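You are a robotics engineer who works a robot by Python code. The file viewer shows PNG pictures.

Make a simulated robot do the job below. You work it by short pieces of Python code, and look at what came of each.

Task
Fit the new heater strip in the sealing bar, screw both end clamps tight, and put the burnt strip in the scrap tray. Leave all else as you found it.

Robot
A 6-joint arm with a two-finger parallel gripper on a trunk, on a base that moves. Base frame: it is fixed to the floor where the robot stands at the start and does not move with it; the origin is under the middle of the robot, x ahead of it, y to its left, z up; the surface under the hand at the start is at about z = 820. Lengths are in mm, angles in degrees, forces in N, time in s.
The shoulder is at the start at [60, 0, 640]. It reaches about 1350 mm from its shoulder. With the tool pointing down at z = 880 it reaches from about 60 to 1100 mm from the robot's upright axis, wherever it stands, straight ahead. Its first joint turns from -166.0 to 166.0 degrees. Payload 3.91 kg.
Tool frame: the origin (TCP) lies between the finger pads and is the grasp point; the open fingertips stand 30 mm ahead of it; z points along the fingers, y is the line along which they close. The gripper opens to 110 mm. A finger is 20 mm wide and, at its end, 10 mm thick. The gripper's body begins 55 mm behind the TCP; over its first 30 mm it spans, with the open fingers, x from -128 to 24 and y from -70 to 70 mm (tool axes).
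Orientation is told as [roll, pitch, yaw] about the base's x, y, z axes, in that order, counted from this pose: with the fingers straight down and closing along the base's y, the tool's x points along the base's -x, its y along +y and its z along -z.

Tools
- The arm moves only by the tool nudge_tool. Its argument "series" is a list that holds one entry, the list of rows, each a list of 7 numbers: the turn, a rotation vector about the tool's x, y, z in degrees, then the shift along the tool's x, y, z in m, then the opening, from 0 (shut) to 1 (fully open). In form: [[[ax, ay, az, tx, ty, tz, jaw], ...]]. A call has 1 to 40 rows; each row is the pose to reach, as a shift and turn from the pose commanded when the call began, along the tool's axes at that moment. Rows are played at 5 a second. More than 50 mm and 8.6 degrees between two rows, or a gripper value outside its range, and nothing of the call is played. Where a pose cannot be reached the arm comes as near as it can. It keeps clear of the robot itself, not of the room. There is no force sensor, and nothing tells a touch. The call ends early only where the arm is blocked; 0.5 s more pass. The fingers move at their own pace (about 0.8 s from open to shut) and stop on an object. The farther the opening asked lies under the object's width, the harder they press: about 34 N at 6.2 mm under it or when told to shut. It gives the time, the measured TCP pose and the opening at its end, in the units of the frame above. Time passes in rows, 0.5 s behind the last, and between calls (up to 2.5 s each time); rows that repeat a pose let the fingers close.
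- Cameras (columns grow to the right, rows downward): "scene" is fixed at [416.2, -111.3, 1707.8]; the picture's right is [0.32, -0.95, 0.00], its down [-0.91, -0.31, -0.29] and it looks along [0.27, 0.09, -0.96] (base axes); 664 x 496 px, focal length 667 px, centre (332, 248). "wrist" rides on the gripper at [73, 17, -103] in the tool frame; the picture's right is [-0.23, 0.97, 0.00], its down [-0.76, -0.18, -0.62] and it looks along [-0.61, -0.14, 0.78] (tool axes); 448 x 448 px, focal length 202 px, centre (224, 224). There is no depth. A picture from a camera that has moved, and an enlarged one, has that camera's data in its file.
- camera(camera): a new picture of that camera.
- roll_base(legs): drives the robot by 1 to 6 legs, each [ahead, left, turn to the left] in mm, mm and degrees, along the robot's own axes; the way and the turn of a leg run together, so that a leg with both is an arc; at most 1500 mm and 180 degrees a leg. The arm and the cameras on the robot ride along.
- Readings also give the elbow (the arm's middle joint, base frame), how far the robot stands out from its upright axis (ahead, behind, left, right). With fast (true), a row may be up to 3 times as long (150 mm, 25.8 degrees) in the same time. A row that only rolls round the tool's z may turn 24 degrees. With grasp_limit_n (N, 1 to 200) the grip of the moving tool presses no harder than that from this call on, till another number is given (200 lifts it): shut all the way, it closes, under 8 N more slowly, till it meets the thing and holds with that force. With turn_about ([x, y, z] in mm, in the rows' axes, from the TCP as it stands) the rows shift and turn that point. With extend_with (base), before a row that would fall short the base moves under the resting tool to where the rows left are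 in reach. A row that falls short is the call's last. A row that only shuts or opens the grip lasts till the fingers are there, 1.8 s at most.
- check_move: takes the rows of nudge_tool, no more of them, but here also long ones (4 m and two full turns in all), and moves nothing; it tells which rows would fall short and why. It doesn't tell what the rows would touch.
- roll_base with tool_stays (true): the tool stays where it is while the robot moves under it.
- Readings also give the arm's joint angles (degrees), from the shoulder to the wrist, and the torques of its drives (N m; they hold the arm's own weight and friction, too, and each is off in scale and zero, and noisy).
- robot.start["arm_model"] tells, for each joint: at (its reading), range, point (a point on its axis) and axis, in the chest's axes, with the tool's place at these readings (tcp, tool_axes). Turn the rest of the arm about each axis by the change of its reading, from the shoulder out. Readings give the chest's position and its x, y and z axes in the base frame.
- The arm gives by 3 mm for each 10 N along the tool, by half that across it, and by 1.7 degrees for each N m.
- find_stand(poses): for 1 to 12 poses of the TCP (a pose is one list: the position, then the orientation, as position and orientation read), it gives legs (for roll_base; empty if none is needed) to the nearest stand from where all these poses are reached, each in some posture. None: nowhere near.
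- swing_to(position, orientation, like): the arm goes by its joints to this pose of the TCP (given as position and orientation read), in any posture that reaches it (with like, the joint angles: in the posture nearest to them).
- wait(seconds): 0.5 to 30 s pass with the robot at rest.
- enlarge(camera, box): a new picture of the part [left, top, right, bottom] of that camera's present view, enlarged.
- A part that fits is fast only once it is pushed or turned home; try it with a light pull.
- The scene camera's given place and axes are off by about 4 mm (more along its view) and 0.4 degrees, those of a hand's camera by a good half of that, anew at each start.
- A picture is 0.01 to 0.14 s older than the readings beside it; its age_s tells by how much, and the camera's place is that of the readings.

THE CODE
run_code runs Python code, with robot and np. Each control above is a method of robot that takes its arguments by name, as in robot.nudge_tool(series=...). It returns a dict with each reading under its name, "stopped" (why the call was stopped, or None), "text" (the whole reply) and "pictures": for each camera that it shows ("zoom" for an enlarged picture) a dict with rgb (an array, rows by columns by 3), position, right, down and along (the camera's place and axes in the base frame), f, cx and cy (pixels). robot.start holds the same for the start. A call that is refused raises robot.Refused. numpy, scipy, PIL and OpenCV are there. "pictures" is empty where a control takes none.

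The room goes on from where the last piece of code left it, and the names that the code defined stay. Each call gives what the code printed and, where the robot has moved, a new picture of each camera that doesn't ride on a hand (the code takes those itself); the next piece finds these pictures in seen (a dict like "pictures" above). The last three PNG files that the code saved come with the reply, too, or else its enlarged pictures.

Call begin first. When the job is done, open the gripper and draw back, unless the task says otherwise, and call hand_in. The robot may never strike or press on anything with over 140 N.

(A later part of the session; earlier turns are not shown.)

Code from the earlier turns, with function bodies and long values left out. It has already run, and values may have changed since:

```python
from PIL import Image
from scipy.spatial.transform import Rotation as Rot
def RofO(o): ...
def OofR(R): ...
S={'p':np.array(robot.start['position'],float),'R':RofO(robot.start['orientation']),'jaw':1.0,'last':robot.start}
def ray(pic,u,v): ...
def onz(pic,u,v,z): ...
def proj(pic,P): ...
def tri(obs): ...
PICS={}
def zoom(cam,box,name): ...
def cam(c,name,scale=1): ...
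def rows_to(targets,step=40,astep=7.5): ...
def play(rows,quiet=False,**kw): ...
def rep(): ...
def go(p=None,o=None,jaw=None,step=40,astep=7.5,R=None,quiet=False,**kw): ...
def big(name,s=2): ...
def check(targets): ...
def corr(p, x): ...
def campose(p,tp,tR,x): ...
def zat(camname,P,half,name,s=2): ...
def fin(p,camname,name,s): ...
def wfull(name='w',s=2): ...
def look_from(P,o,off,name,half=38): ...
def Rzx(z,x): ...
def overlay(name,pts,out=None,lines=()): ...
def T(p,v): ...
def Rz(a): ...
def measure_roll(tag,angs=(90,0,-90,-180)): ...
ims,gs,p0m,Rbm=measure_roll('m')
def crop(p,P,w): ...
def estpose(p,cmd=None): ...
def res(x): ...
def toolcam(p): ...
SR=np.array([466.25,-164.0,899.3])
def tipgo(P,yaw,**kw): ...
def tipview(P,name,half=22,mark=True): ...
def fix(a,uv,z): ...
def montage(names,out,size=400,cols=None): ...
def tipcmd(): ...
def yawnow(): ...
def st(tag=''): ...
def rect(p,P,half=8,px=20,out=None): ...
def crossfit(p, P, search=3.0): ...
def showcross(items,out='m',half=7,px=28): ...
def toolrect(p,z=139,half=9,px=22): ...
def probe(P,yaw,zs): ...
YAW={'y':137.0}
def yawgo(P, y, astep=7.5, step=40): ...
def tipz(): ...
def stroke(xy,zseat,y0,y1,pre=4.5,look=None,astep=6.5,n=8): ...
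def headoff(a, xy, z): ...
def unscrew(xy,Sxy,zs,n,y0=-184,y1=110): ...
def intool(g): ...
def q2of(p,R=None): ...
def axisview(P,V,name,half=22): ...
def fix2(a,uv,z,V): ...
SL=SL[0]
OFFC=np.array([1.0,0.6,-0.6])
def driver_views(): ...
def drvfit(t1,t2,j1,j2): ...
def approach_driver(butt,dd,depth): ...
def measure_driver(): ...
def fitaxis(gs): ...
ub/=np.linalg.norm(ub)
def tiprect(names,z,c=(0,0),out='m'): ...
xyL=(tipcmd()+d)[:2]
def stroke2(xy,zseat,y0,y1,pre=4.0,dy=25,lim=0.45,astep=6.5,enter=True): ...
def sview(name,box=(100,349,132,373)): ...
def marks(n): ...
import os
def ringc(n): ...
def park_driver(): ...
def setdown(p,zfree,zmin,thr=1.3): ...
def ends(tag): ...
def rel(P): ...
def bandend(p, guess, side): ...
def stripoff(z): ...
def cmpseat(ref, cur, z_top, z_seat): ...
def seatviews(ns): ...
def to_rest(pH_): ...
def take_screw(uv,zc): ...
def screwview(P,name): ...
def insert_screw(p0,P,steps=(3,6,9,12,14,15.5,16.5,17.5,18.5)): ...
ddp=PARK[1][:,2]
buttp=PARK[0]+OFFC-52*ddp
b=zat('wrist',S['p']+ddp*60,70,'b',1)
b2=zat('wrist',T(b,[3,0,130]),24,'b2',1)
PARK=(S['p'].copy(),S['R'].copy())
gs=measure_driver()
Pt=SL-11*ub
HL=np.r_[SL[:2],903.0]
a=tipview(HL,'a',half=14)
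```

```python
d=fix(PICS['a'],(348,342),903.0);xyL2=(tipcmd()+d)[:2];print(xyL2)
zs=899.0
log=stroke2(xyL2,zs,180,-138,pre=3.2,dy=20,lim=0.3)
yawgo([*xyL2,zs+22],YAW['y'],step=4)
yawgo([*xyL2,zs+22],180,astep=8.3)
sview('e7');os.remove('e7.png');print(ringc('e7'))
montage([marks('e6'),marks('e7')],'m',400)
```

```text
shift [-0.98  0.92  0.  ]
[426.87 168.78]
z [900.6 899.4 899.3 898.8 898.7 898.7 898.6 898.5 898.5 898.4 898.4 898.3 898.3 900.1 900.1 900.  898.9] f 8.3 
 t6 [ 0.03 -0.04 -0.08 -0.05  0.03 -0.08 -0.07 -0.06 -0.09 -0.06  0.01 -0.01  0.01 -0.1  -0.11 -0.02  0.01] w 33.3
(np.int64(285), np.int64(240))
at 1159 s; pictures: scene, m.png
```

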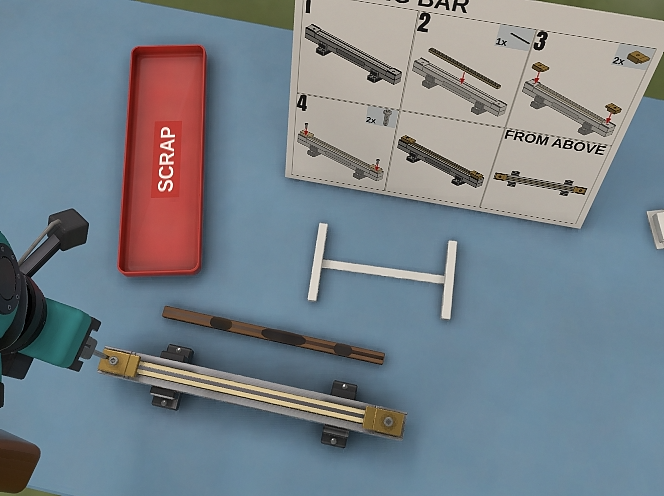

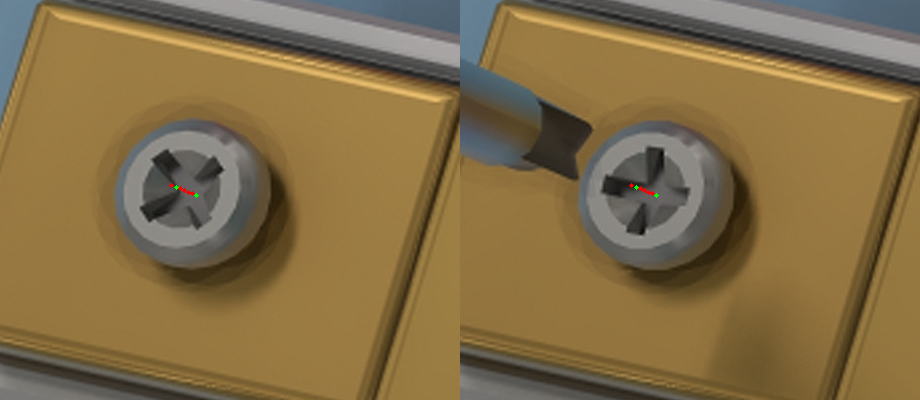

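```python
zs=898.4
for k in range(5):
    log=stroke2(xyL2,zs-0.3,180,-138,pre=4.0,dy=(32 if k<3 else 10),lim=0.25)
    zs-=0.75
    if abs(log[-1,3])>0.25: break
    yawgo([*xyL2,zs+22],YAW['y'],step=5)
    yawgo([*xyL2,zs+22],180,astep=8.3)
    sview('e8');os.remove('e8.png');print(k,ringc('e8'))
print(zs,YAW);st()
```

```text
z [899.5 899.4 899.4 898.4 897.6 898.5 898.5 898.9 897.6 897.5 898.4] f 11.8 
 t6 [-0.09 -0.01 -0.01 -0.03 -0.1  -0.04 -0.02 -0.05 -0.02 -0.23  0.08] w 33.3
0 (np.int64(288), np.int64(241))
z [897.8 897.7 897.7 897.7 897.2 897.1 896.8 896.7 896.6 896.2 896.1] f 11.2 
 t6 [-0.09 -0.03 -0.16 -0.02 -0.05 -0.05 -0.07  0.02 -0.02 -0.02  0.  ] w 33.3
1 (np.int64(292), np.int64(242))
z [897.9 897.9 898.  897.2 897.6 896.  895.9 895.8 895.8 895.8 895.7] f 11.8 
 t6 [ 0.01 -0.03 -0.06 -0.14 -0.03 -0.09  0.   -0.04  0.   -0.04 -0.12] w 33.3
2 (np.int64(294), np.int64(244))
z [895.3 895.3 896.6 896.6 896.6 897.  897.  897.5 896.5 896.5 895.9 895.8 895.8 895.9 895.9 895.7 895.7 895.7 895.6 895.9 895.9 895.9 895.8 895.3
 895.5 895.5 895.4 895.9 895.9 895.8 895.8 895.8 895.8] f 10.9 
 t6 [ 0.01 -0.1  -0.03 -0.06 -0.07 -0.07  0.04 -0.06  0.02  0.06 -0.03 -0.06 -0.02 -0.1  -0.05 -0.04 -0.06  0.01  0.04 -0.17  0.05  0.09  0.03 -0.06
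 -0.01 -0.02 -0.02 -0.05  0.02 -0.02 -0.03 -0.09  0.07] w 33.3
3 (np.int64(298), np.int64(245))
TORQUE at 11.0625
z [896.  896.5 896.5 896.5 896.8 896.8 895.7 895.7 896.2 896.5 896.5 896.5 896.5 896.5 896.3 896.3 896.2 896.2] f 12.5 
 t6 [-0.01  0.05  0.06 -0.05 -0.07 -0.06 -0.11 -0.02  0.02  0.01 -0.02  0.1   0.06  0.13  0.11  0.12  0.18  0.29] w 33.3
894.65 {'y': np.float64(11.0625)}
 z 1047.2 e [1.39 0.96 5.1 ] ae [-0.   -0.    0.54] q6 13.2 tq -2.32 -14.44 0.53 w 33.3
at 1311 s; pictures: scene, 1238_zoom.png, 1256_zoom.png, 1296_zoom.png
```

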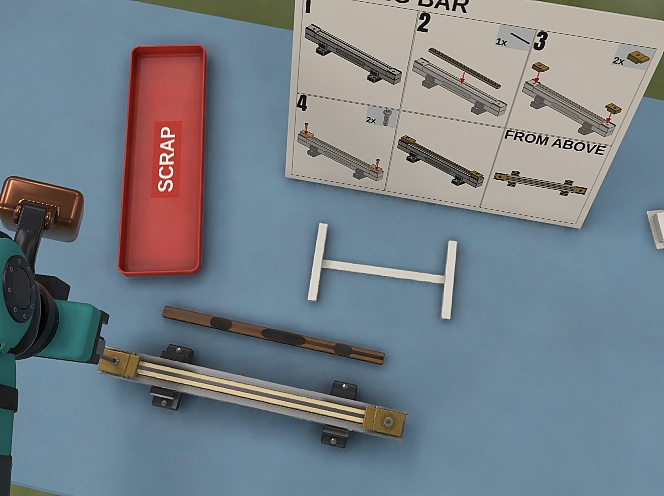

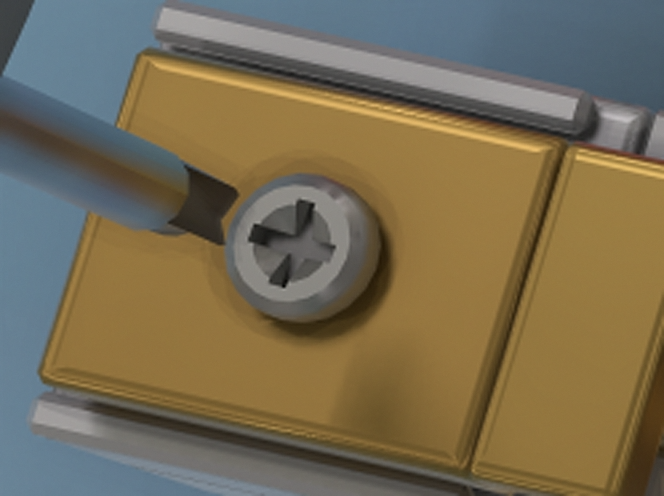

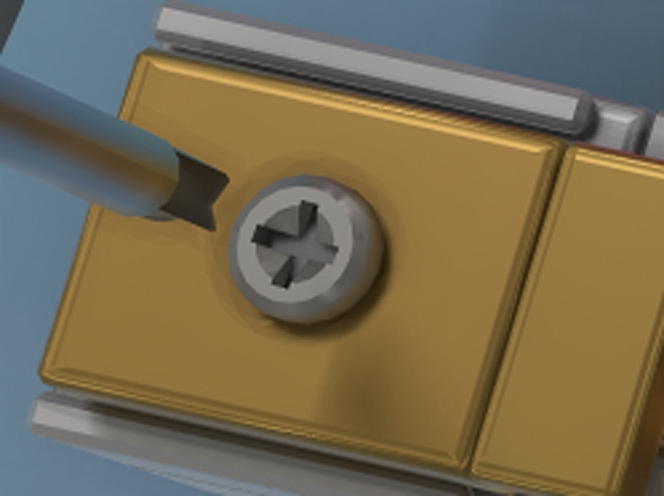

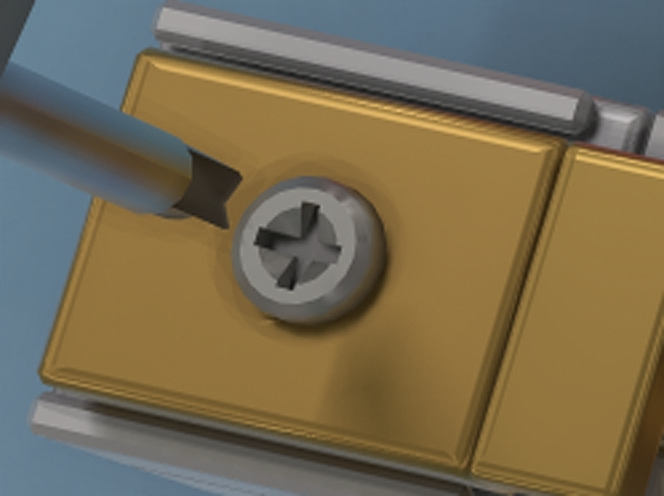

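```python
def snug(xy,z,lim,maxang,dy=5):
    y0=YAW['y'];yawgo([*xy,z],y0,step=1.5);out=[]
    while y0-YAW['y']<maxang:
        yawgo([*xy,z],YAW['y']-dy,astep=2.5)
        r=S['last'];ts=[r['joint torques'][6]]
        for i in range(2):
            r=robot.wait(seconds=0.5);S['last']=r;ts.append(r['joint torques'][6])
        ae=Rot.from_matrix(RofO(r['orientation'])@S['R'].T).as_rotvec(degrees=True)[2]
        t=np.mean(ts)-0.24;out.append((YAW['y'],t,ae,tipz(),r['grip_width']));print(np.round(out[-1],2),np.round(ts,2))
        if t>lim or abs(r['grip_width']-33.3)>0.7: break
    return np.array(out)
tipview(np.r_[SL[:2],898.9],'e0',half=14,mark=False)
o=snug(xyL2,889.3,0.55,50)
tipview(np.r_[SL[:2],898.9],'e1',half=14,mark=False)
montage(['e0','e1'],'m',448)
```

```text
e0 tip [428.19 169.12 895.75] hit px [337.13 348.28] tq [2.44, -2.32, -0.19, -14.44, 0.03, -0.28, 0.53]
[  6.06   0.27   0.14 895.1   33.3 ] [0.59 0.49 0.46]
[  1.06   0.26   0.04 895.6   33.3 ] [0.54 0.45 0.51]
[ -3.94   0.32   0.44 895.6   33.3 ] [0.62 0.52 0.53]
[ -8.94   0.24   0.24 895.6   33.3 ] [0.64 0.49 0.3 ]
[-13.94   0.3    0.14 895.6   33.3 ] [0.68 0.55 0.4 ]
[-18.94   0.15   0.14 894.7   33.3 ] [0.64 0.2  0.32]
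[-23.94   0.32   0.44 894.7   33.3 ] [0.67 0.47 0.53]
[-28.94   0.32   0.64 894.9   33.3 ] [0.64 0.53 0.52]
[-33.94   0.38   0.34 894.9   33.3 ] [0.62 0.68 0.55]
[-38.94   0.42   0.54 896.    33.3 ] [0.76 0.62 0.6 ]
e1 tip [428.3  169.64 895.61] hit px [385.13 349.12] tq [1.39, 1.43, 0.08, -11.1, -0.14, 0.09, 0.6]
at 1330 s; pictures: scene, m.png
```

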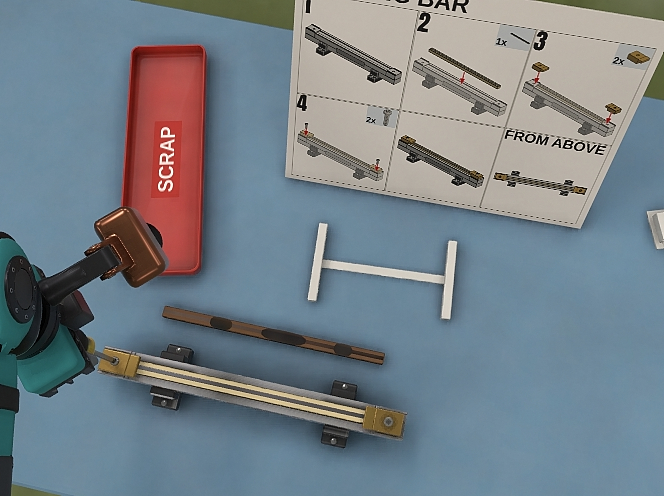

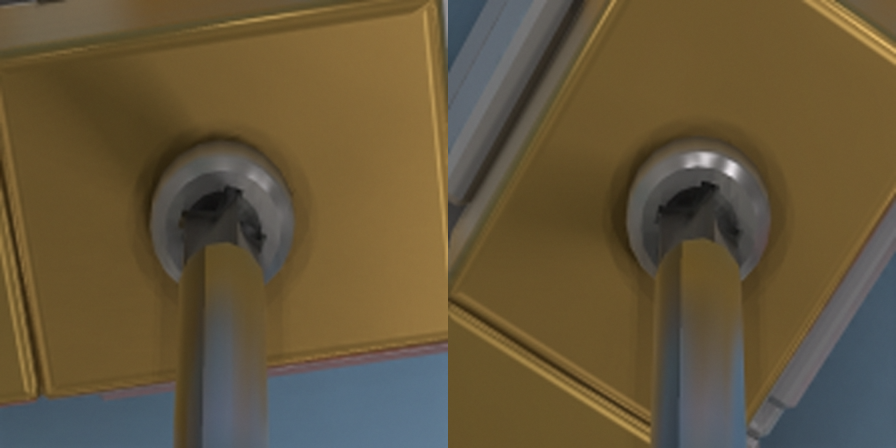

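```python
def snug(xy,z,lim,maxang,dy=5):
    y0=YAW['y'];yawgo([*xy,z],y0,step=1.5);out=[]
    while y0-YAW['y']<maxang:
        yawgo([*xy,z],YAW['y']-dy,astep=2.5)
        r=S['last']
        ae=Rot.from_matrix(RofO(r['orientation'])@S['R'].T).as_rotvec(degrees=True)[2]
        t=r['joint torques'][6]-0.24;out.append((YAW['y'],t,ae,tipz(),r['grip_width']));print(np.round(out[-1],2))
        if (len(out)>1 and (t+out[-2][1])/2>lim) or t>lim+0.12 or abs(r['grip_width']-33.3)>0.7: break
    return np.array(out)
o=snug(xyL2,889.3,0.68,45)
tipview(np.r_[SL[:2],898.9],'e2',half=14,mark=False)
montage(['e1','e2'],'m',448)
```

```text
[-43.94   0.54   0.94 896.    33.3 ]
[-48.94   0.56   0.94 895.1   33.3 ]
[-53.94   0.57   1.14 895.1   33.3 ]
[-58.94   0.62   1.14 895.1   33.3 ]
[-63.94   0.53   0.94 895.4   33.3 ]
[-68.94   0.54   0.94 895.9   33.3 ]
[-73.94   0.57   1.04 895.9   33.3 ]
[-78.94   0.64   1.44 895.8   33.3 ]
[-83.94   0.37   1.24 893.6   32.9 ]
e2 tip [428.57 170.13 893.91] hit px [361.15 311.82] tq [1.82, -0.67, -0.45, -12.35, -0.14, -0.04, 0.61]
at 1338 s; pictures: scene, m.png
```

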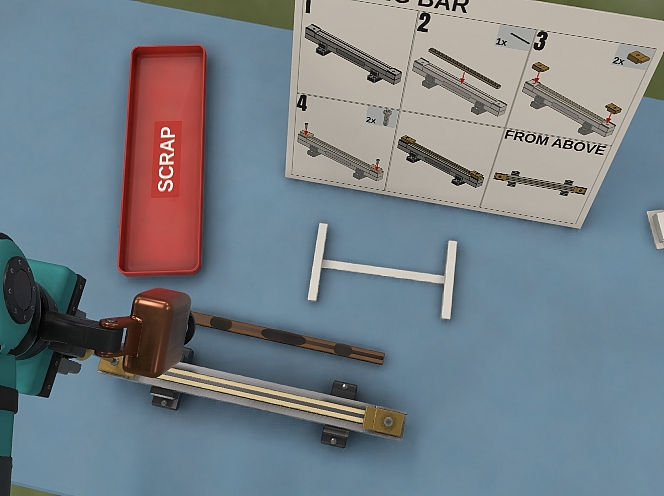

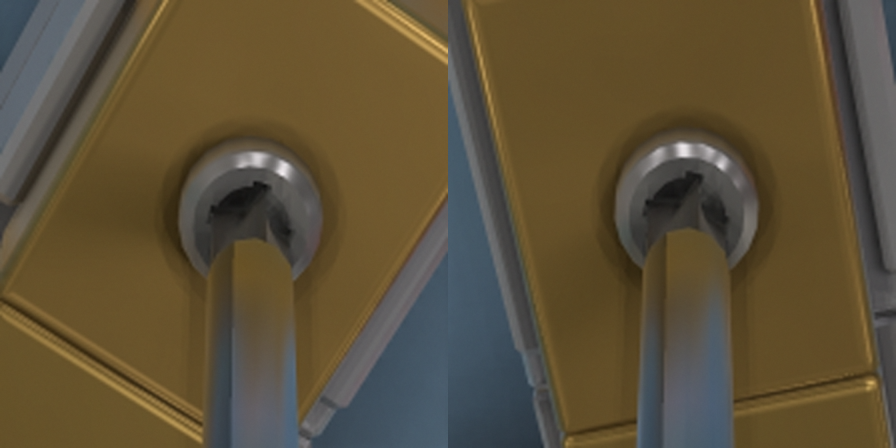

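```python
def snug(xy,z,lim,maxang,dy=5):
    y0=YAW['y'];w0=S['last']['grip_width'];yawgo([*xy,z],y0,step=1.5);out=[]
    while y0-YAW['y']<maxang-1e-6:
        yawgo([*xy,z],YAW['y']-dy,astep=2.5)
        r=S['last']
        ae=Rot.from_matrix(RofO(r['orientation'])@S['R'].T).as_rotvec(degrees=True)[2]
        t=r['joint torques'][6]-0.24;out.append((YAW['y'],t,ae,tipz(),r['grip_width']));print(np.round(out[-1],2))
        if (len(out)>1 and (t+out[-2][1])/2>lim) or t>lim+0.12 or abs(r['grip_width']-w0)>0.5: break
    return np.array(out)
o=snug(xyL2,889.3,0.62,5,dy=2.5)
yawgo([*xyL2,889.3],YAW['y']+1.5)
yawgo([*xyL2,918],YAW['y'],step=3)
tipview(np.r_[SL[:2],898.9],'e0',half=18,mark=False);PICS['e1']=PICS['e0'];Image.fromarray(PICS['e1']['rgb']).save('e1.png')
tiprect(['e1'],135,(0,0),'m2')
yawgo([*xyL2,918],60,astep=8.3);yawgo([*xyL2,918],180,astep=8.3)
sview('e8');print(ringc('e8'));wfull('w',1)
montage(['e0','e8','w'],'m',448)
```

```text
[-86.44   0.57   0.94 893.4   32.4 ]
[-88.94   0.49   1.04 893.2   32.2 ]
e0 tip [428.22 169.42 917.58] hit px [355.36 340.05] tq [1.34, -5.52, 0.21, -20.83, -0.19, 0.09, 0.2]
(np.int64(298), np.int64(246))
at 1351 s; pictures: scene, m2.png, m.png
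```

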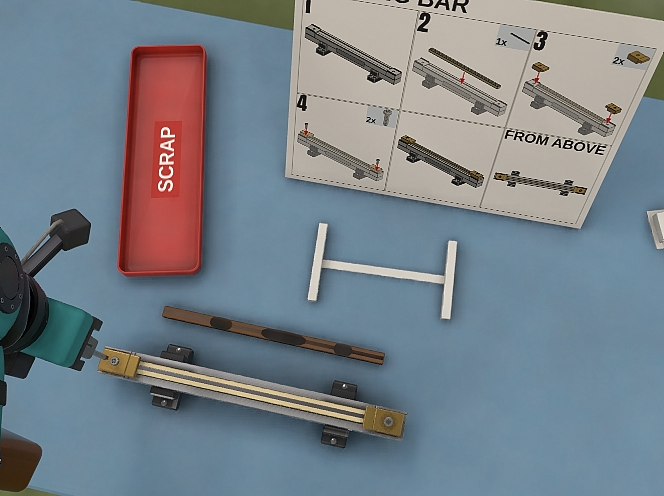

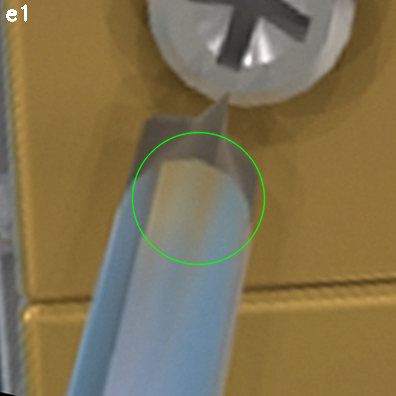

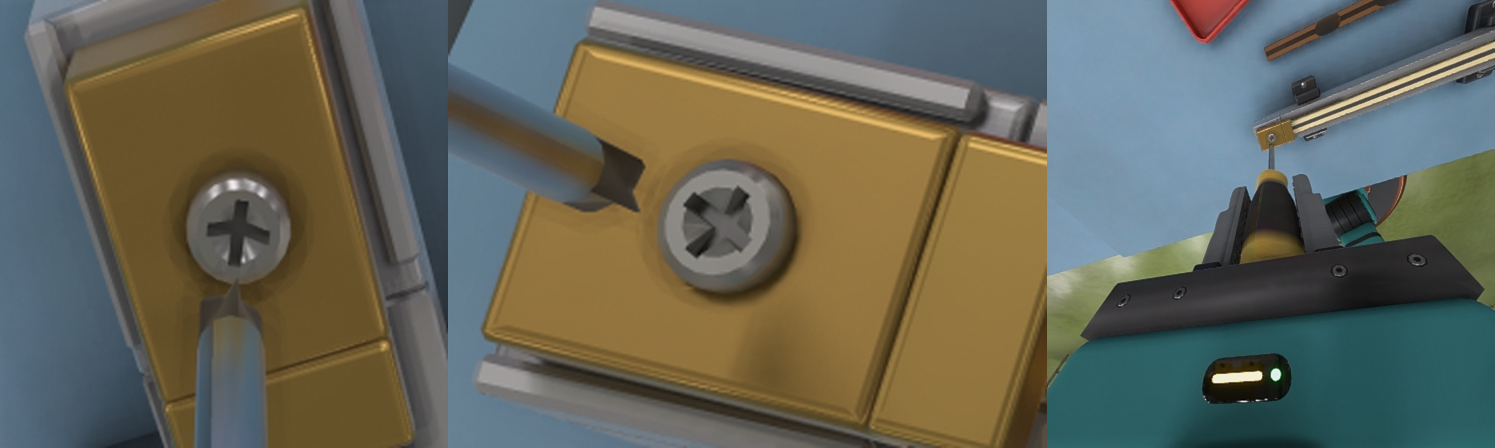

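```python
TIP=np.array([-1.2,-0.6,149.0])
yawgo([*tipcmd()[:2],960],YAW['y'],step=15)
yawgo([*tipcmd()[:2],960],7,astep=8)
yawgo([440,-330,960],7,step=35)
yawgo([440,-330,960],-173,astep=8)
Rp=PARK[1]@Rz(-14)
go(PARK[0]+[0,0,200],R=Rp,astep=6,step=25,quiet=True)
go(PARK[0]+[0,0,15],step=20,quiet=True)
go(PARK[0]+[0,0,7],step=4,quiet=True);b0=np.array(S['last']['joint torques'])
for dz_ in(5,4,3,2,1,0):
    go(PARK[0]+[0,0,dz_],quiet=True);t_=np.array(S['last']['joint torques'])-b0;print(dz_,t_)
    if abs(t_[4])>0.6 or abs(t_[1])>1.8: break
wfull('w0',1)
for j in(0.325,0.36,0.42): go(jaw=j,quiet=True)
go(PARK[0],R=PARK[1],jaw=0.5,astep=4,quiet=True)
go(S['p']-18*ddp,step=6)
b=zat('wrist',S['p']+ddp*60,70,'b',1);b2=zat('wrist',T(b,[3,0,130]),24,'b2',1)
overlay('b',[T(b,[0,0,z]) for z in(153,65,0)]);overlay('b2',[T(b2,[0,0,153]),T(b2,[3,0,153]),T(b2,[0,0,100])])
for n in('b','b2'): PICS[n+'o']=dict(PICS[n],rgb=np.array(Image.open(n+'.png')));os.remove(n+'.png')
montage(['w0','bo','b2o'],'m',500)
```

```text
5 [ 0.2   0.28 -0.2  -0.25 -0.16  0.14  0.03]
4 [ 0.61  0.55 -0.44  0.2  -0.07  0.1  -0.03]
3 [-0.03  0.66 -0.8   0.57 -0.06 -0.06  0.01]
2 [-0.12  0.51 -0.21  0.37 -0.18 -0.09  0.04]
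1 [-1.2   2.54  0.04  1.89 -0.84 -0.67 -0.17]
t 1381.5 pos [348.6, -461.1, 837.3] ori [0.3, 86.5, -175.6] w 55.1 err [ 0.37  1.75 -1.04] aerr [-0.03  0.09 -0.47] q [80.1, 3.6, 0.0, 134.7, 91.9, 83.7, 41.6]
at 1381 s; pictures: scene, m.png
```

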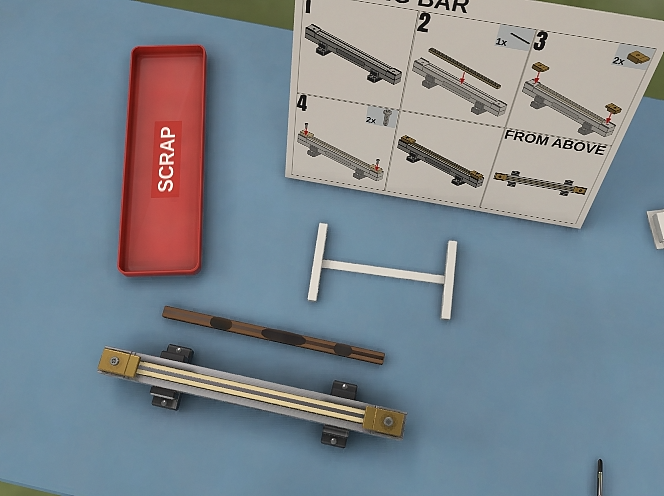

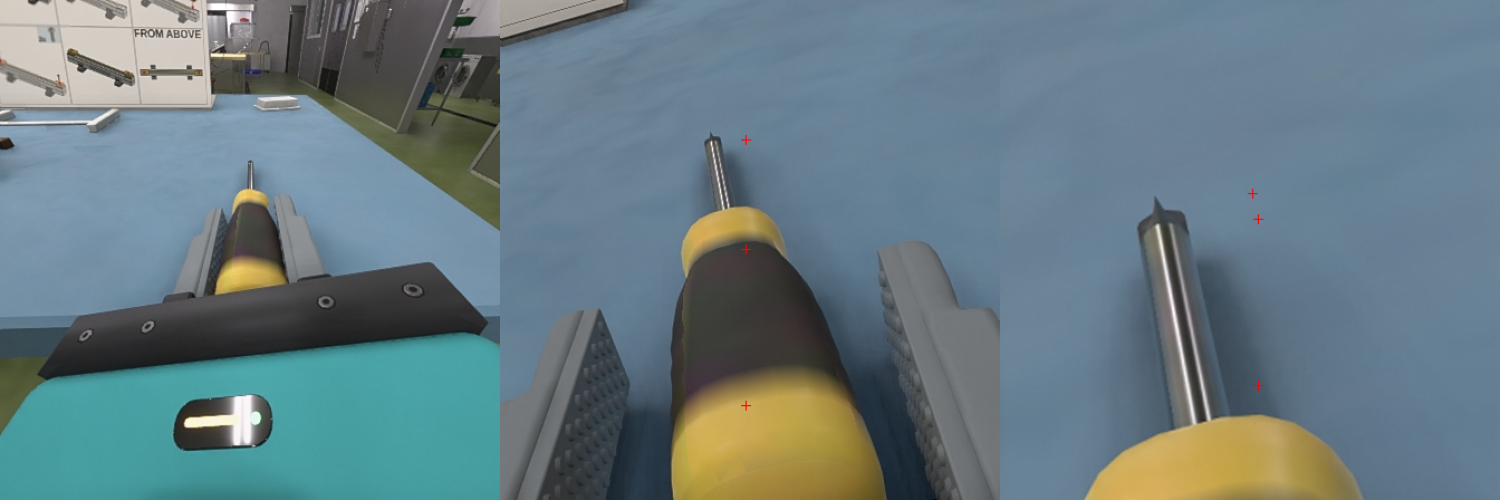

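```python
k=448/500
qb,qb2=toolcam(PICS['b']),toolcam(PICS['b2'])
pt=onz(qb2,164*k,246*k,153);pc=onz(qb,233*k,255*k,60);pb=onz(qb,279*k,500*k,-20);print(pt,pc,pb)
sl=(pt[1]-pc[1])/(153-60);print(np.degrees(sl),np.degrees((pc[1]-pb[1])/80))
y0_=pc[1]-60*sl
axn=S['R']@np.array([0,sl,1.]);axn/=np.linalg.norm(axn)
go(S['p']+S['R']@[-1.0,y0_,0],R=Rzx(axn,[0,0,1]),step=3,astep=2)
def linecheck():
    b=zat('wrist',S['p']+S['R'][:,2]*60,70,'b',1);b2=zat('wrist',T(b,[3,0,130]),24,'b2',1)
    overlay('b',[T(b,[0,0,z]) for z in(153,60,-20)]);overlay('b2',[T(b2,[0,0,153]),T(b2,[3,0,153]),T(b2,[0,0,100])])
    for n in('b','b2'): PICS[n+'o']=dict(PICS[n],rgb=np.array(Image.open(n+'.png')));os.remove(n+'.png')
    montage(['bo','b2o'],'m',500)
linecheck()
```

```text
[ -0.43 -11.6  153.  ] [ 1.37 -2.85 60.  ] [ -4.71   4.3  -20.  ]
-5.392562912399181 -5.119944014883496
t 1382.5 pos [348.7, -464.3, 835.7] ori [-1.9, 86.3, -172.4] w 55.1 err [ 0.3   1.35 -1.65] aerr [ 0.07  0.32 -0.46] q [80.2, 5.5, 0.0, 132.4, 87.8, 87.2, 42.1]
at 1383 s; pictures: scene, m.png
```

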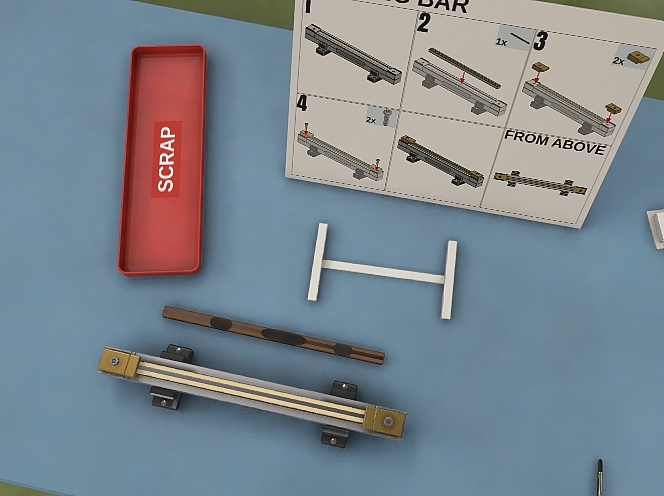

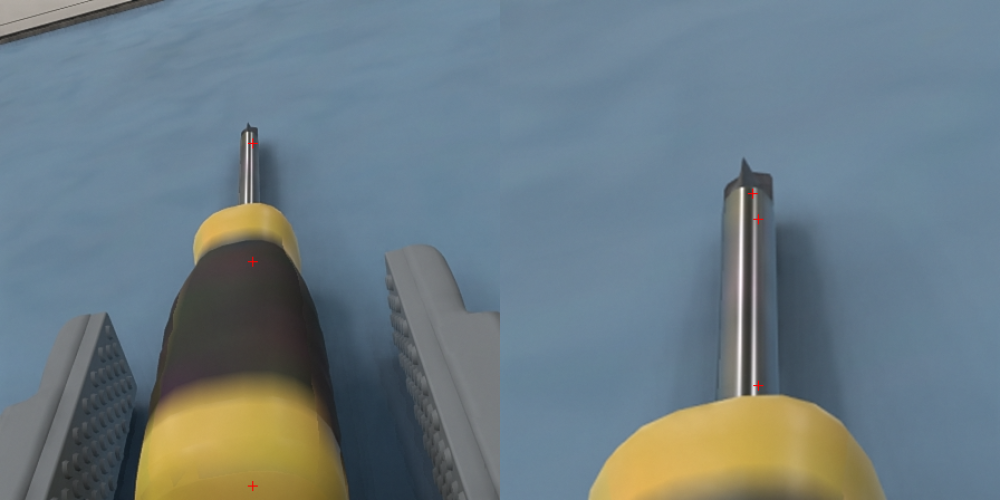

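```python
go(S['p']+S['R']@[0.4,-1.2,0],quiet=True)
go(S['p']+18.5*S['R'][:,2],step=4)
go(jaw=0,grasp_limit_n=10,quiet=True)
go(jaw=0,grasp_limit_n=200)
PARK=(S['p'].copy(),S['R'].copy())
go(S['p']+[0,0,20],step=7,quiet=True)
go(S['p']+[0,0,230],step=30,quiet=True)
go([440,-330,1120],[0,0,-173],astep=6,step=25,quiet=True);YAW['y']=-173
TIP=np.array([0,0,151.])
yawgo([440,-330,965],7,astep=8)
Pt=SL-11*ub
yawgo([Pt[0],Pt[1],960],7,step=35);yawgo([Pt[0],Pt[1],908],7,step=12)
probe(Pt,7,[902,899,897,896,895,894,893,892,891,890,888])
tipview([Pt[0],Pt[1],895],'e1');print(S['last']['grip_width'])
tiprect(['e1'],137,(0,0))
yawgo([Pt[0],Pt[1],925],7,step=5)
```

```text
t 1384.4 pos [367.0, -459.8, 834.3] ori [-1.7, 86.4, -172.1] w 55.1 err [ 0.6   1.47 -2.35] aerr [ 0.07  0.22 -0.36] q [78.1, 5.5, 0.0, 132.6, 89.3, 85.8, 42.0]
t 1387.4 pos [367.1, -460.0, 834.0] ori [-2.7, 86.5, -173.1] w 29.3 err [ 0.7   1.27 -2.65] aerr [ 0.14  0.13 -0.36] q [78.1, 5.5, 0.0, 132.6, 89.4, 85.9, 42.0]
[[902.   899.   897.   896.   895.   894.   893.   892.   891.   890.   888.  ]
 [900.8  896.9  896.9  894.2  894.1  893.2  893.2  893.   893.   893.   893.  ]
 [ -6.12  -6.2   -6.81  -6.05  -6.13  -6.1   -6.31  -4.76  -2.53  -2.19   1.03]
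 [-20.99 -20.92 -20.88 -20.65 -20.92 -21.32 -19.67 -17.93 -16.82 -16.03 -12.9 ]]
e1 tip [431.54 158.85 892.99] hit px [348.95 367.89] tq [1.29, 1.03, 0.06, -12.9, 0.16, 0.26, 0.22]
29.1
at 1414 s; pictures: scene, m.png
```

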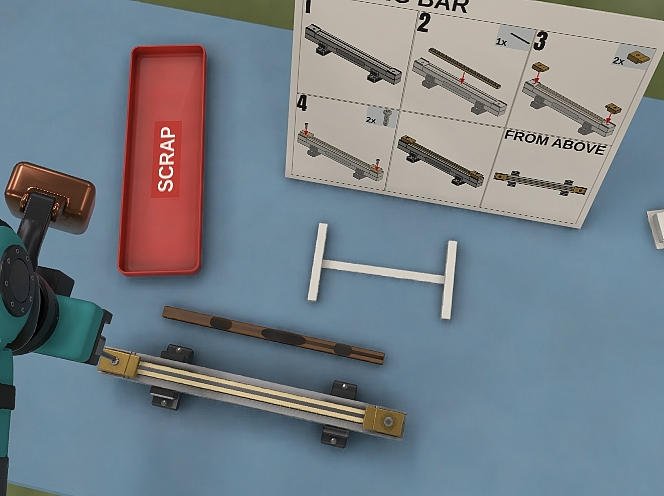

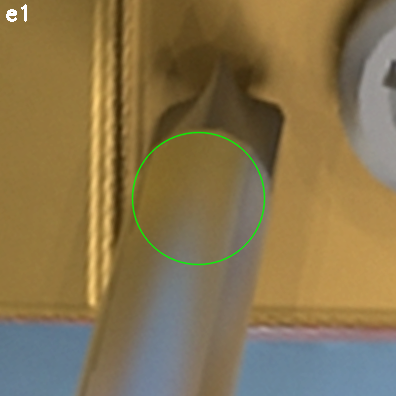

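```python
TIP=np.array([0.7,0.4,149.1])
HR=np.r_[SR[:2],903.4]
yawgo([*SR[:2],925],7,step=35)
yawgo([*(SR[:2]-[0.8,1.0]),918],135,astep=8);yawgo([*(SR[:2]-[0.8,1.0]),909],135,step=4)
a=tipview(HR,'a',half=14);print(crossfit(a,HR),a['hit']);rep()
```

```text
a tip [ 465.85 -165.7   907.05] hit px [384.95 323.43] tq [1.44, -9.19, 0.21, -20.25, 0.09, 0.04, 0.22]
[ 466.88 -165.53  903.4 ] [ 465.84 -165.7   903.4 ]
t 1421.5 pos [466.1, -165.1, 1056.6] ori [0.1, -0.1, 134.7] w 29.1 err [ 1.86 -0.28 -2.1 ] aerr [ 0.    0.14 -0.3 ] q [22.1, -15.3, 0.0, 106.0, 0.0, 89.2, -156.7]
at 1421 s; pictures: scene, a.png
```

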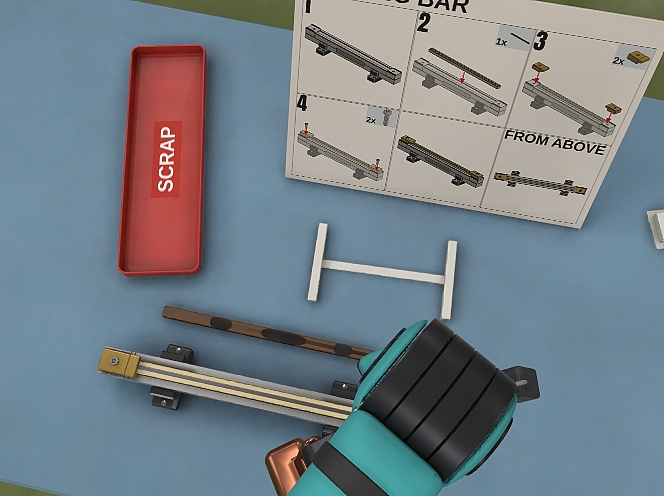

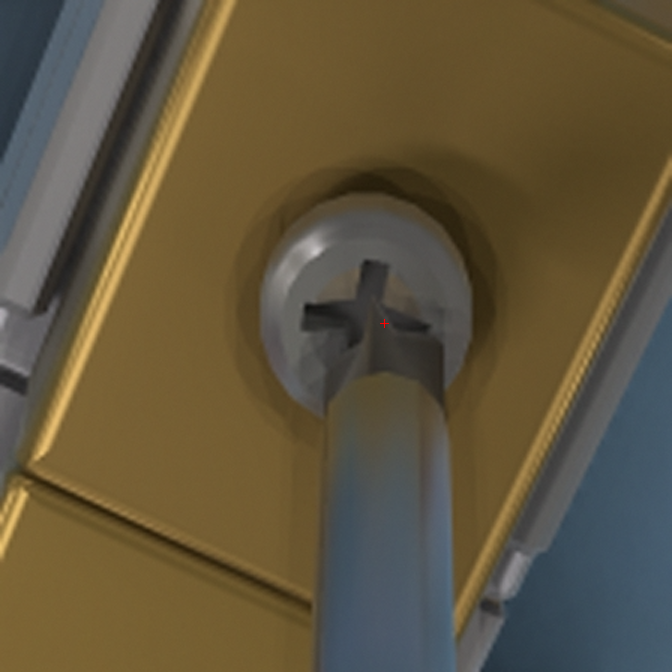

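```python
d=fix(PICS['a'],(366,322),903.4);xyR2=(tipcmd()+d)[:2];print(xyR2)
zs=900.5;nm=[]
for k in range(4):
    log=stroke2(xyR2,zs-0.3,135,-184,pre=3.3 if k==0 else 4.0,dy=20 if k==0 else 32,lim=0.27)
    zs-=0.75
    if abs(log[-1,3])>0.27: break
    yawgo([*xyR2,zs+22],YAW['y'],step=5)
    tipview(np.r_[SR[:2],zs+3],f'e{k}',half=18,mark=False);nm.append(f'e{k}')
montage(nm,'m',360);print(zs,YAW)
```

```text
shift [0.86 0.44 0.  ]
[ 466.31 -164.56]
z [900.5 901.  900.9 899.7 899.6 899.5 898.9 898.8 898.8 898.7 898.7 899.3 899.4 899.3 899.3 899.2 899.3] f 9.4 
 t6 [-0.07 -0.14 -0.03 -0.08  0.02 -0.12 -0.01  0.05  0.01 -0.03 -0.08 -0.04 -0.03 -0.07 -0.02 -0.14 -0.13] w 29.1
e0 tip [ 467.65 -164.77  920.43] hit px [336.69 319.7 ] tq [1.04, -9.74, -0.1, -20.07, -0.05, 0.14, 0.28]
z [900.6 900.6 900.2 900.3 898.6 898.5 899.1 897.7 897.6 897.5 898.8] f 10.8 
 t6 [ 0.05 -0.08 -0.06 -0.09 -0.1  -0.11 -0.05 -0.08  0.07  0.    0.01] w 29.1
e1 tip [ 467.35 -164.59  920.32] hit px [355.29 335.54] tq [0.17, -9.51, -0.15, -21.48, 0.01, 0.17, 0.32]
z [899.4 900.  899.2 898.7 897.9 897.8 898.5 898.5 898.4 897.6 897.5] f 11.7 
 t6 [-0.05 -0.08 -0.11 -0.09 -0.06  0.1  -0.04 -0.07 -0.07 -0.1  -0.03] w 29.1
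e2 tip [ 465.02 -163.99  919.45] hit px [355.29 373.41] tq [0.3, -9.61, 0.26, -20.99, -0.1, 0.21, 0.16]
z [897.6 898.5 898.4 898.9 896.6 896.6 897.  896.3 895.9 895.8 895.7] f 10.9 
 t6 [-0.08 -0.16 -0.06 -0.21 -0.03 -0.04  0.   -0.11  0.02 -0.08 -0.01] w 29.1
e3 tip [ 467.68 -163.72  917.39] hit px [336.7  323.05] tq [1.76, -9.6, -0.04, -21.58, -0.01, 0.13, 0.18]
897.5 {'y': np.float64(-184.0)}
at 1534 s; pictures: scene, m.png
```

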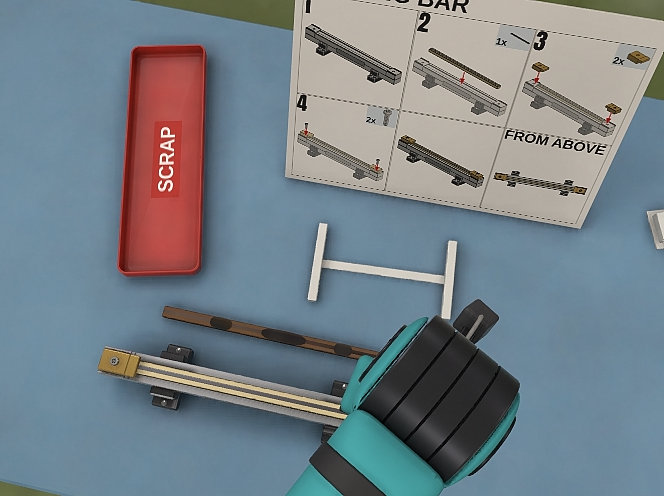

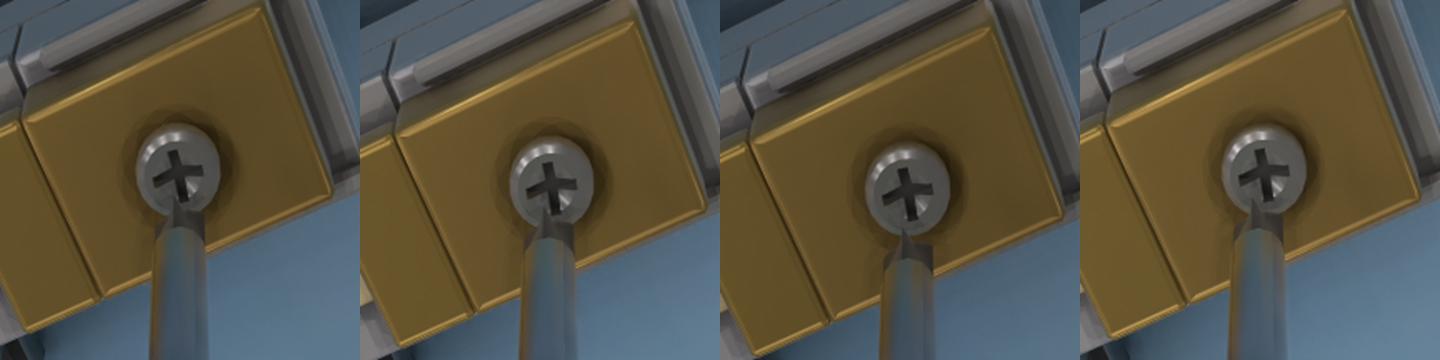

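```python
for k in range(3):
    log=stroke2(xyR2,zs-0.9,135,-184,pre=4.3,dy=12,lim=0.25)
    zs-=0.6
    if abs(log[-1,3])>0.25: break
    yawgo([*xyR2,zs+15],YAW['y'],step=5)
print(zs,YAW);st();print(log[:,0].round(0))
tipview(np.r_[SR[:2],899.3],'e0',half=14,mark=False);montage(['e0'],'m',400)
```

```text
z [897.3 898.  898.  898.7 898.7 898.7 898.  898.1 898.5 895.8 895.2 895.2 897.2 896.8 896.8 896.7 895.8 895.8 895.7 895.7 895.7 894.7 895.6 895.3
 895.2 896.7 896.3 896.2] f 13.4 
 t6 [ 0.01  0.06  0.   -0.04 -0.01 -0.11 -0.04 -0.01 -0.15 -0.04 -0.05 -0.03 -0.04  0.01  0.   -0.08 -0.09 -0.02  0.03 -0.05 -0.11 -0.02 -0.07  0.18
 -0.09 -0.05  0.01 -0.13] w 29.0
TORQUE at -65.85185185185185
z [897.4 897.4 895.7 896.3 897.3 897.3 897.4 896.  895.5 895.5 895.5 895.5 896.5 896.5 894.9 894.9 894.9 894.9] f 13.7 
 t6 [-0.02 -0.02 -0.05 -0.08 -0.01 -0.13 -0.06 -0.09  0.    0.04  0.06 -0.02  0.08  0.13  0.13  0.13  0.16  0.34] w 29.0
896.3 {'y': np.float64(-65.85185185185185)}
 z 1044.0 e [0.67 0.76 3.2 ] ae [-0.22  0.23  0.55] q6 43.3 tq -2.67 -13.44 0.58 w 29.0
[135. 123. 111. 100.  88.  76.  64.  52.  40.  29.  17.   5.  -7. -19. -30. -42. -54. -66.]
e0 tip [ 466.38 -164.66  894.57] hit px [361.05 375.03] tq [0.35, -2.67, -0.09, -13.44, 0.09, -0.11, 0.58]
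at 1602 s; pictures: scene, m.png
```

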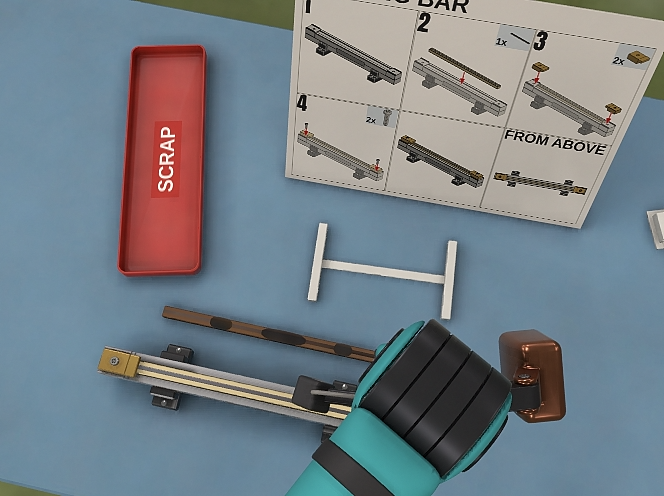

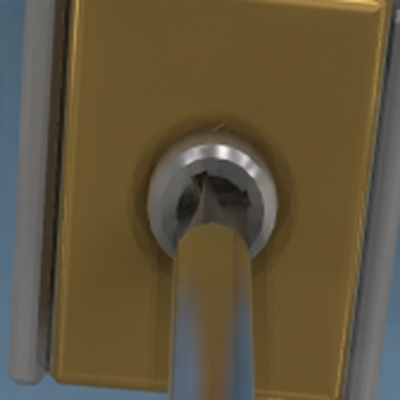

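```python
o=snug(xyR2,889.8,0.70,102,dy=6)
tipview(np.r_[SR[:2],899.3],'e1',half=14,mark=False);montage(['e0','e1'],'m',400)
```

```text
[-71.85   0.38   0.65 895.3   29.  ]
[-77.85   0.42   0.85 895.3   29.  ]
[-83.85   0.33   0.85 895.2   29.  ]
[-89.85   0.39   0.75 895.2   29.  ]
[-95.85   0.36   0.85 895.7   29.  ]
[-101.85    0.34    1.05  895.7    29.  ]
[-107.85    0.43    0.95  895.7    29.  ]
[-113.85    0.54    1.05  895.7    29.  ]
[-119.85    0.57    1.15  895.7    29.  ]
[-125.85    0.49    0.95  895.7    29.  ]
[-131.85    0.65    1.15  895.7    29.  ]
[-137.85    0.56    1.55  895.7    29.  ]
[-143.85    0.63    1.35  895.7    29.  ]
[-149.85    0.51    1.35  895.6    29.2 ]
[-155.85    0.68    1.35  895.4    28.9 ]
[-161.85    0.81    1.45  895.4    28.9 ]
e1 tip [ 465.94 -164.35  895.68] hit px [361.03 344.02] tq [1.19, -1.43, 0.54, -12.07, 0.03, 0.18, 1.05]
at 1620 s; pictures: scene, m.png
```

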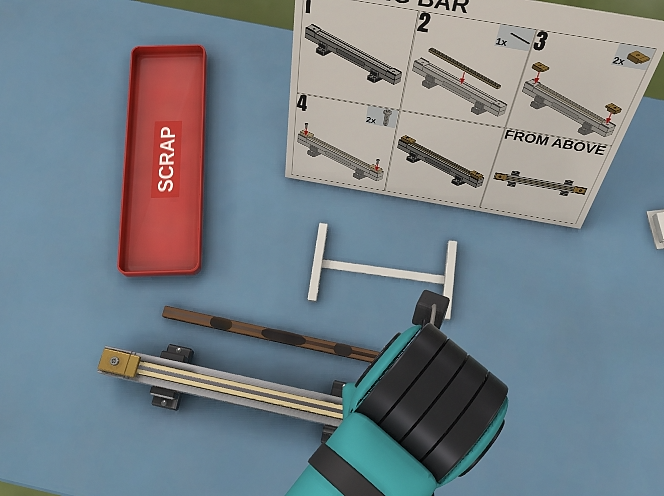

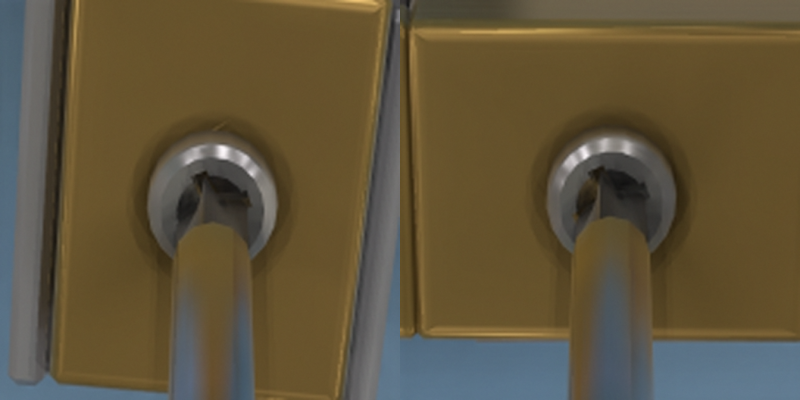

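```python
o=snug(xyR2,889.3,1.0,28,dy=4)
tipview(np.r_[SR[:2],899.3],'e2',half=14,mark=False);montage(['e1','e2'],'m',400);rep()
```

```text
[-165.85    0.59    1.55  895.4    28.9 ]
[-169.85    0.3     1.35  895.4    29.  ]
[-173.85    0.77    1.55  895.4    28.8 ]
[-177.85    1.14    2.55  894.8    29.4 ]
e2 tip [ 468.44 -164.59  895.26] hit px [361.04 298.67] tq [2.12, -1.19, 0.34, -9.79, 0.33, 0.53, 1.38]
t 1623.5 pos [466.4, -164.1, 1043.9] ori [0.3, 0.4, -175.3] w 29.4 err [1.81 0.68 4.9 ] aerr [-0.28 -0.42  2.55] q [21.9, -15.5, 0.0, 107.6, -0.2, 87.4, 153.3]
at 1624 s; pictures: scene, m.png
```

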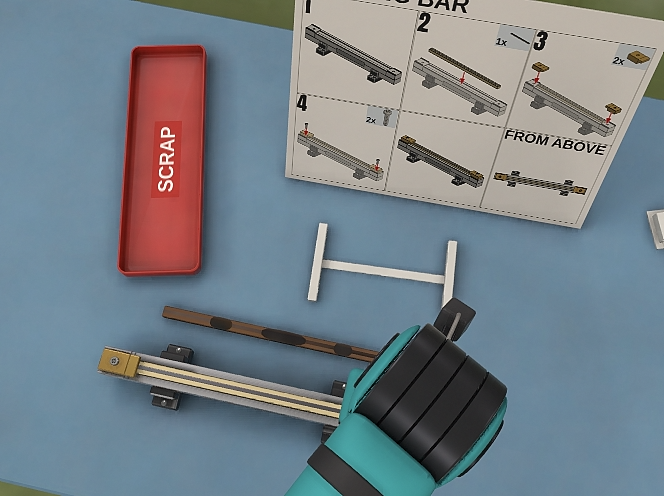

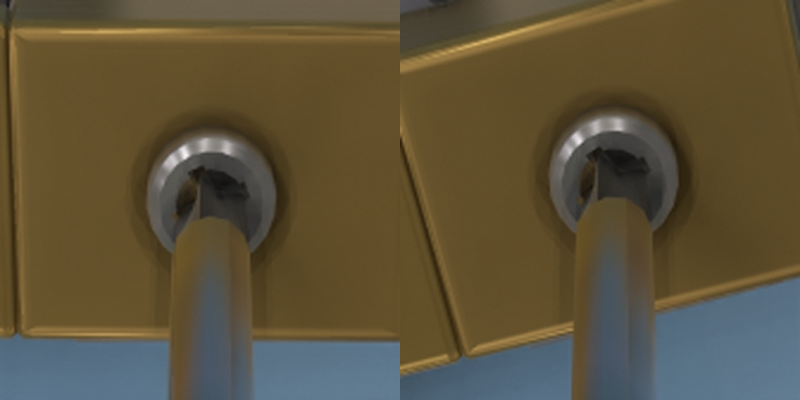

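```python
yawgo([*xyR2,889.3],YAW['y']+3.0);st()
yawgo([*xyR2,925],YAW['y'],step=3)
tipview(np.r_[SR[:2],899.3],'e0',half=18,mark=False)
yawgo([*xyR2,935],7,astep=8)
yawgo([*xyL2,930],7,step=35)
yawgo([*xyL2,915],60,astep=8);yawgo([*xyL2,905],60,step=4)
a=tipview(np.r_[SL[:2],898.8],'a',half=14);print(crossfit(a,np.r_[SL[:2],898.8]),a['hit']);rep()
montage(['e0'],'m',448)
```

```text
z 1043.9 e [0.53 0.02 5.5 ] ae [-0.25 -0.52 -0.05] q6 152.9 tq -1.44 -9.67 0.27 w 29.3
e0 tip [ 465.83 -164.47  923.77] hit px [355.24 328.64] tq [0.78, -9.47, 0.58, -21.06, -0.01, 0.25, 0.29]
a tip [426.81 169.2  904.24] hit px [384.93 312.79] tq [1.43, -6.73, -0.34, -21.09, 0.13, -0.11, 0.12]
[427.64 169.22 898.8 ] [426.78 169.2  898.8 ]
t 1638.9 pos [429.3, 170.1, 1053.0] ori [0.3, 0.2, 60.1] w 29.6 err [ 2.73  1.51 -1.7 ] aerr [-0.02  0.36  0.1 ] q [-24.7, -18.4, 0.0, 108.8, 0.1, 89.8, -35.3]
at 1639 s; pictures: scene, a.png, m.png
```

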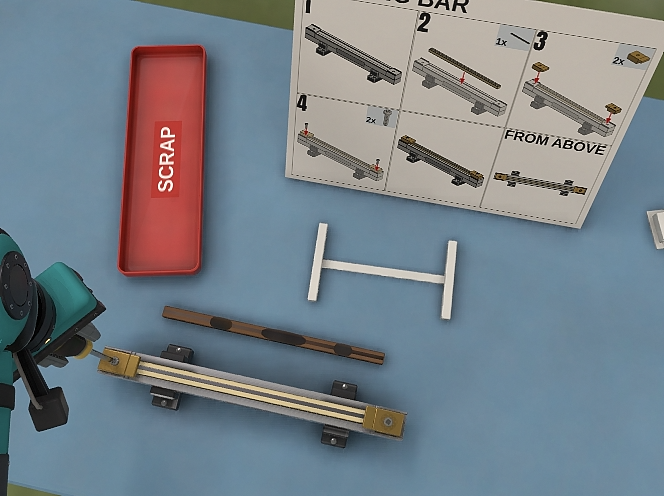

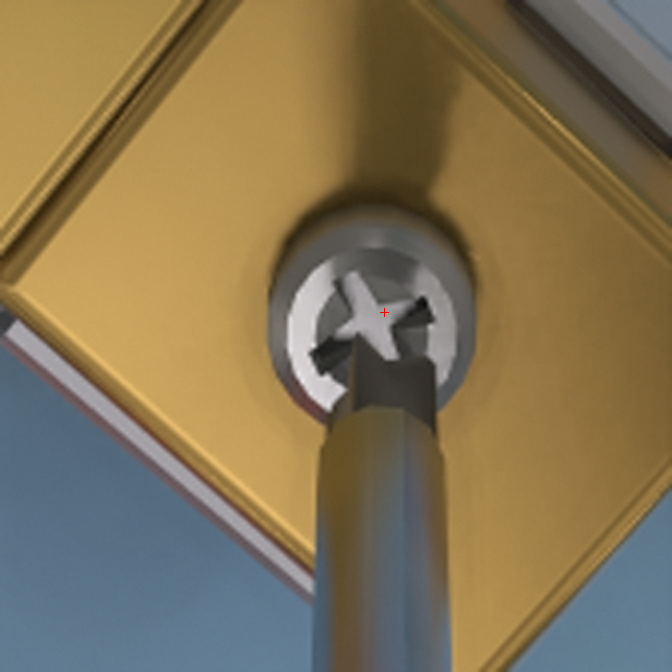

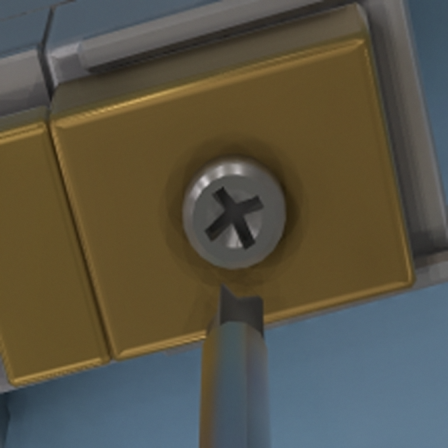

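```python
PICS['e1']=PICS['a'];tiprect(['e1','e0'],135,(0,0))
```

```text
at 1639 s; pictures: m.png
```

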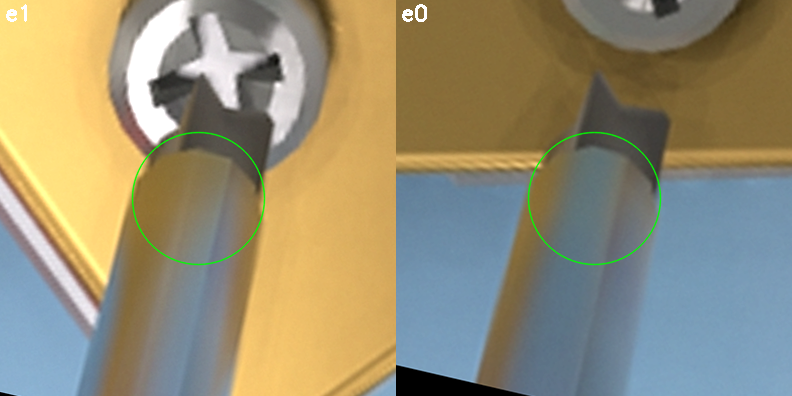

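```python
TIP=np.array([-0.8,-0.2,149.1])
d=fix(PICS['a'],(372,334),898.8);xyL3=(tipcmd()+d)[:2];print(xyL3)
yawgo([*xyL3,904],88,astep=6)
yawgo([*xyL3,891.5],88,step=2);st()
def snug2(xy,z,maxang,dy=4,lim=1.02):
    y0=YAW['y'];w0=S['last']['grip_width'];out=[]
    while y0-YAW['y']<maxang-1e-6:
        hi=len(out) and out[-1][2]>0.9
        yawgo([*xy,z],YAW['y']-(2.5 if hi else dy),astep=2.5)
        r=S['last']
        ae=Rot.from_matrix(RofO(r['orientation'])@S['R'].T).as_rotvec(degrees=True)[2]
        t=r['joint torques'][6]-0.24;out.append((YAW['y'],t,ae,tipz(),r['grip_width']));print(np.round(out[-1],2))
        if t>lim or ae>2.2 or r['grip_width']>30.8: break
    return np.array(out)
o=snug2(xyL3,889.5,130)
tipview(np.r_[SL[:2],898.9],'e2',half=14,mark=False);montage(['e2'],'m',400)
```

```text
shift [-0.07 -0.69  0.  ]
[428.06 169.09]
 z 1046.7 e [0.76 0.7  6.1 ] ae [ 0.2   0.09 -0.1 ] q6 -63.3 tq -0.15 -14.21 0.22 w 29.6
[ 84.    0.   -0.  896.3  29.6]
[ 80.    0.    0.2 896.3  29.6]
[ 76.    -0.14  -0.2  896.3   29.6 ]
[ 72.    -0.14   0.2  896.3   29.6 ]
[ 68.    -0.13  -0.   896.    29.6 ]
[ 64.     0.14   0.1  895.5   29.6 ]
[ 60.     0.02   0.2  895.5   29.5 ]
[ 56.    0.    0.4 895.5  29.5]
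[ 52.     0.46   1.3  894.9   29.5 ]
[ 49.5    0.67   1.6  896.3   29.5 ]
[ 47.     0.52   1.2  896.3   29.5 ]
[ 44.5    0.66   1.6  896.3   29.5 ]
[ 42.     0.68   1.7  896.3   29.5 ]
[ 39.5    1.33   2.2  896.3   29.5 ]
e2 tip [428.25 170.49 895.8 ] hit px [404.02 373.8 ] tq [1.67, 0.82, 0.52, -11.7, 0.36, -0.18, 1.57]
at 1653 s; pictures: scene, m.png
```

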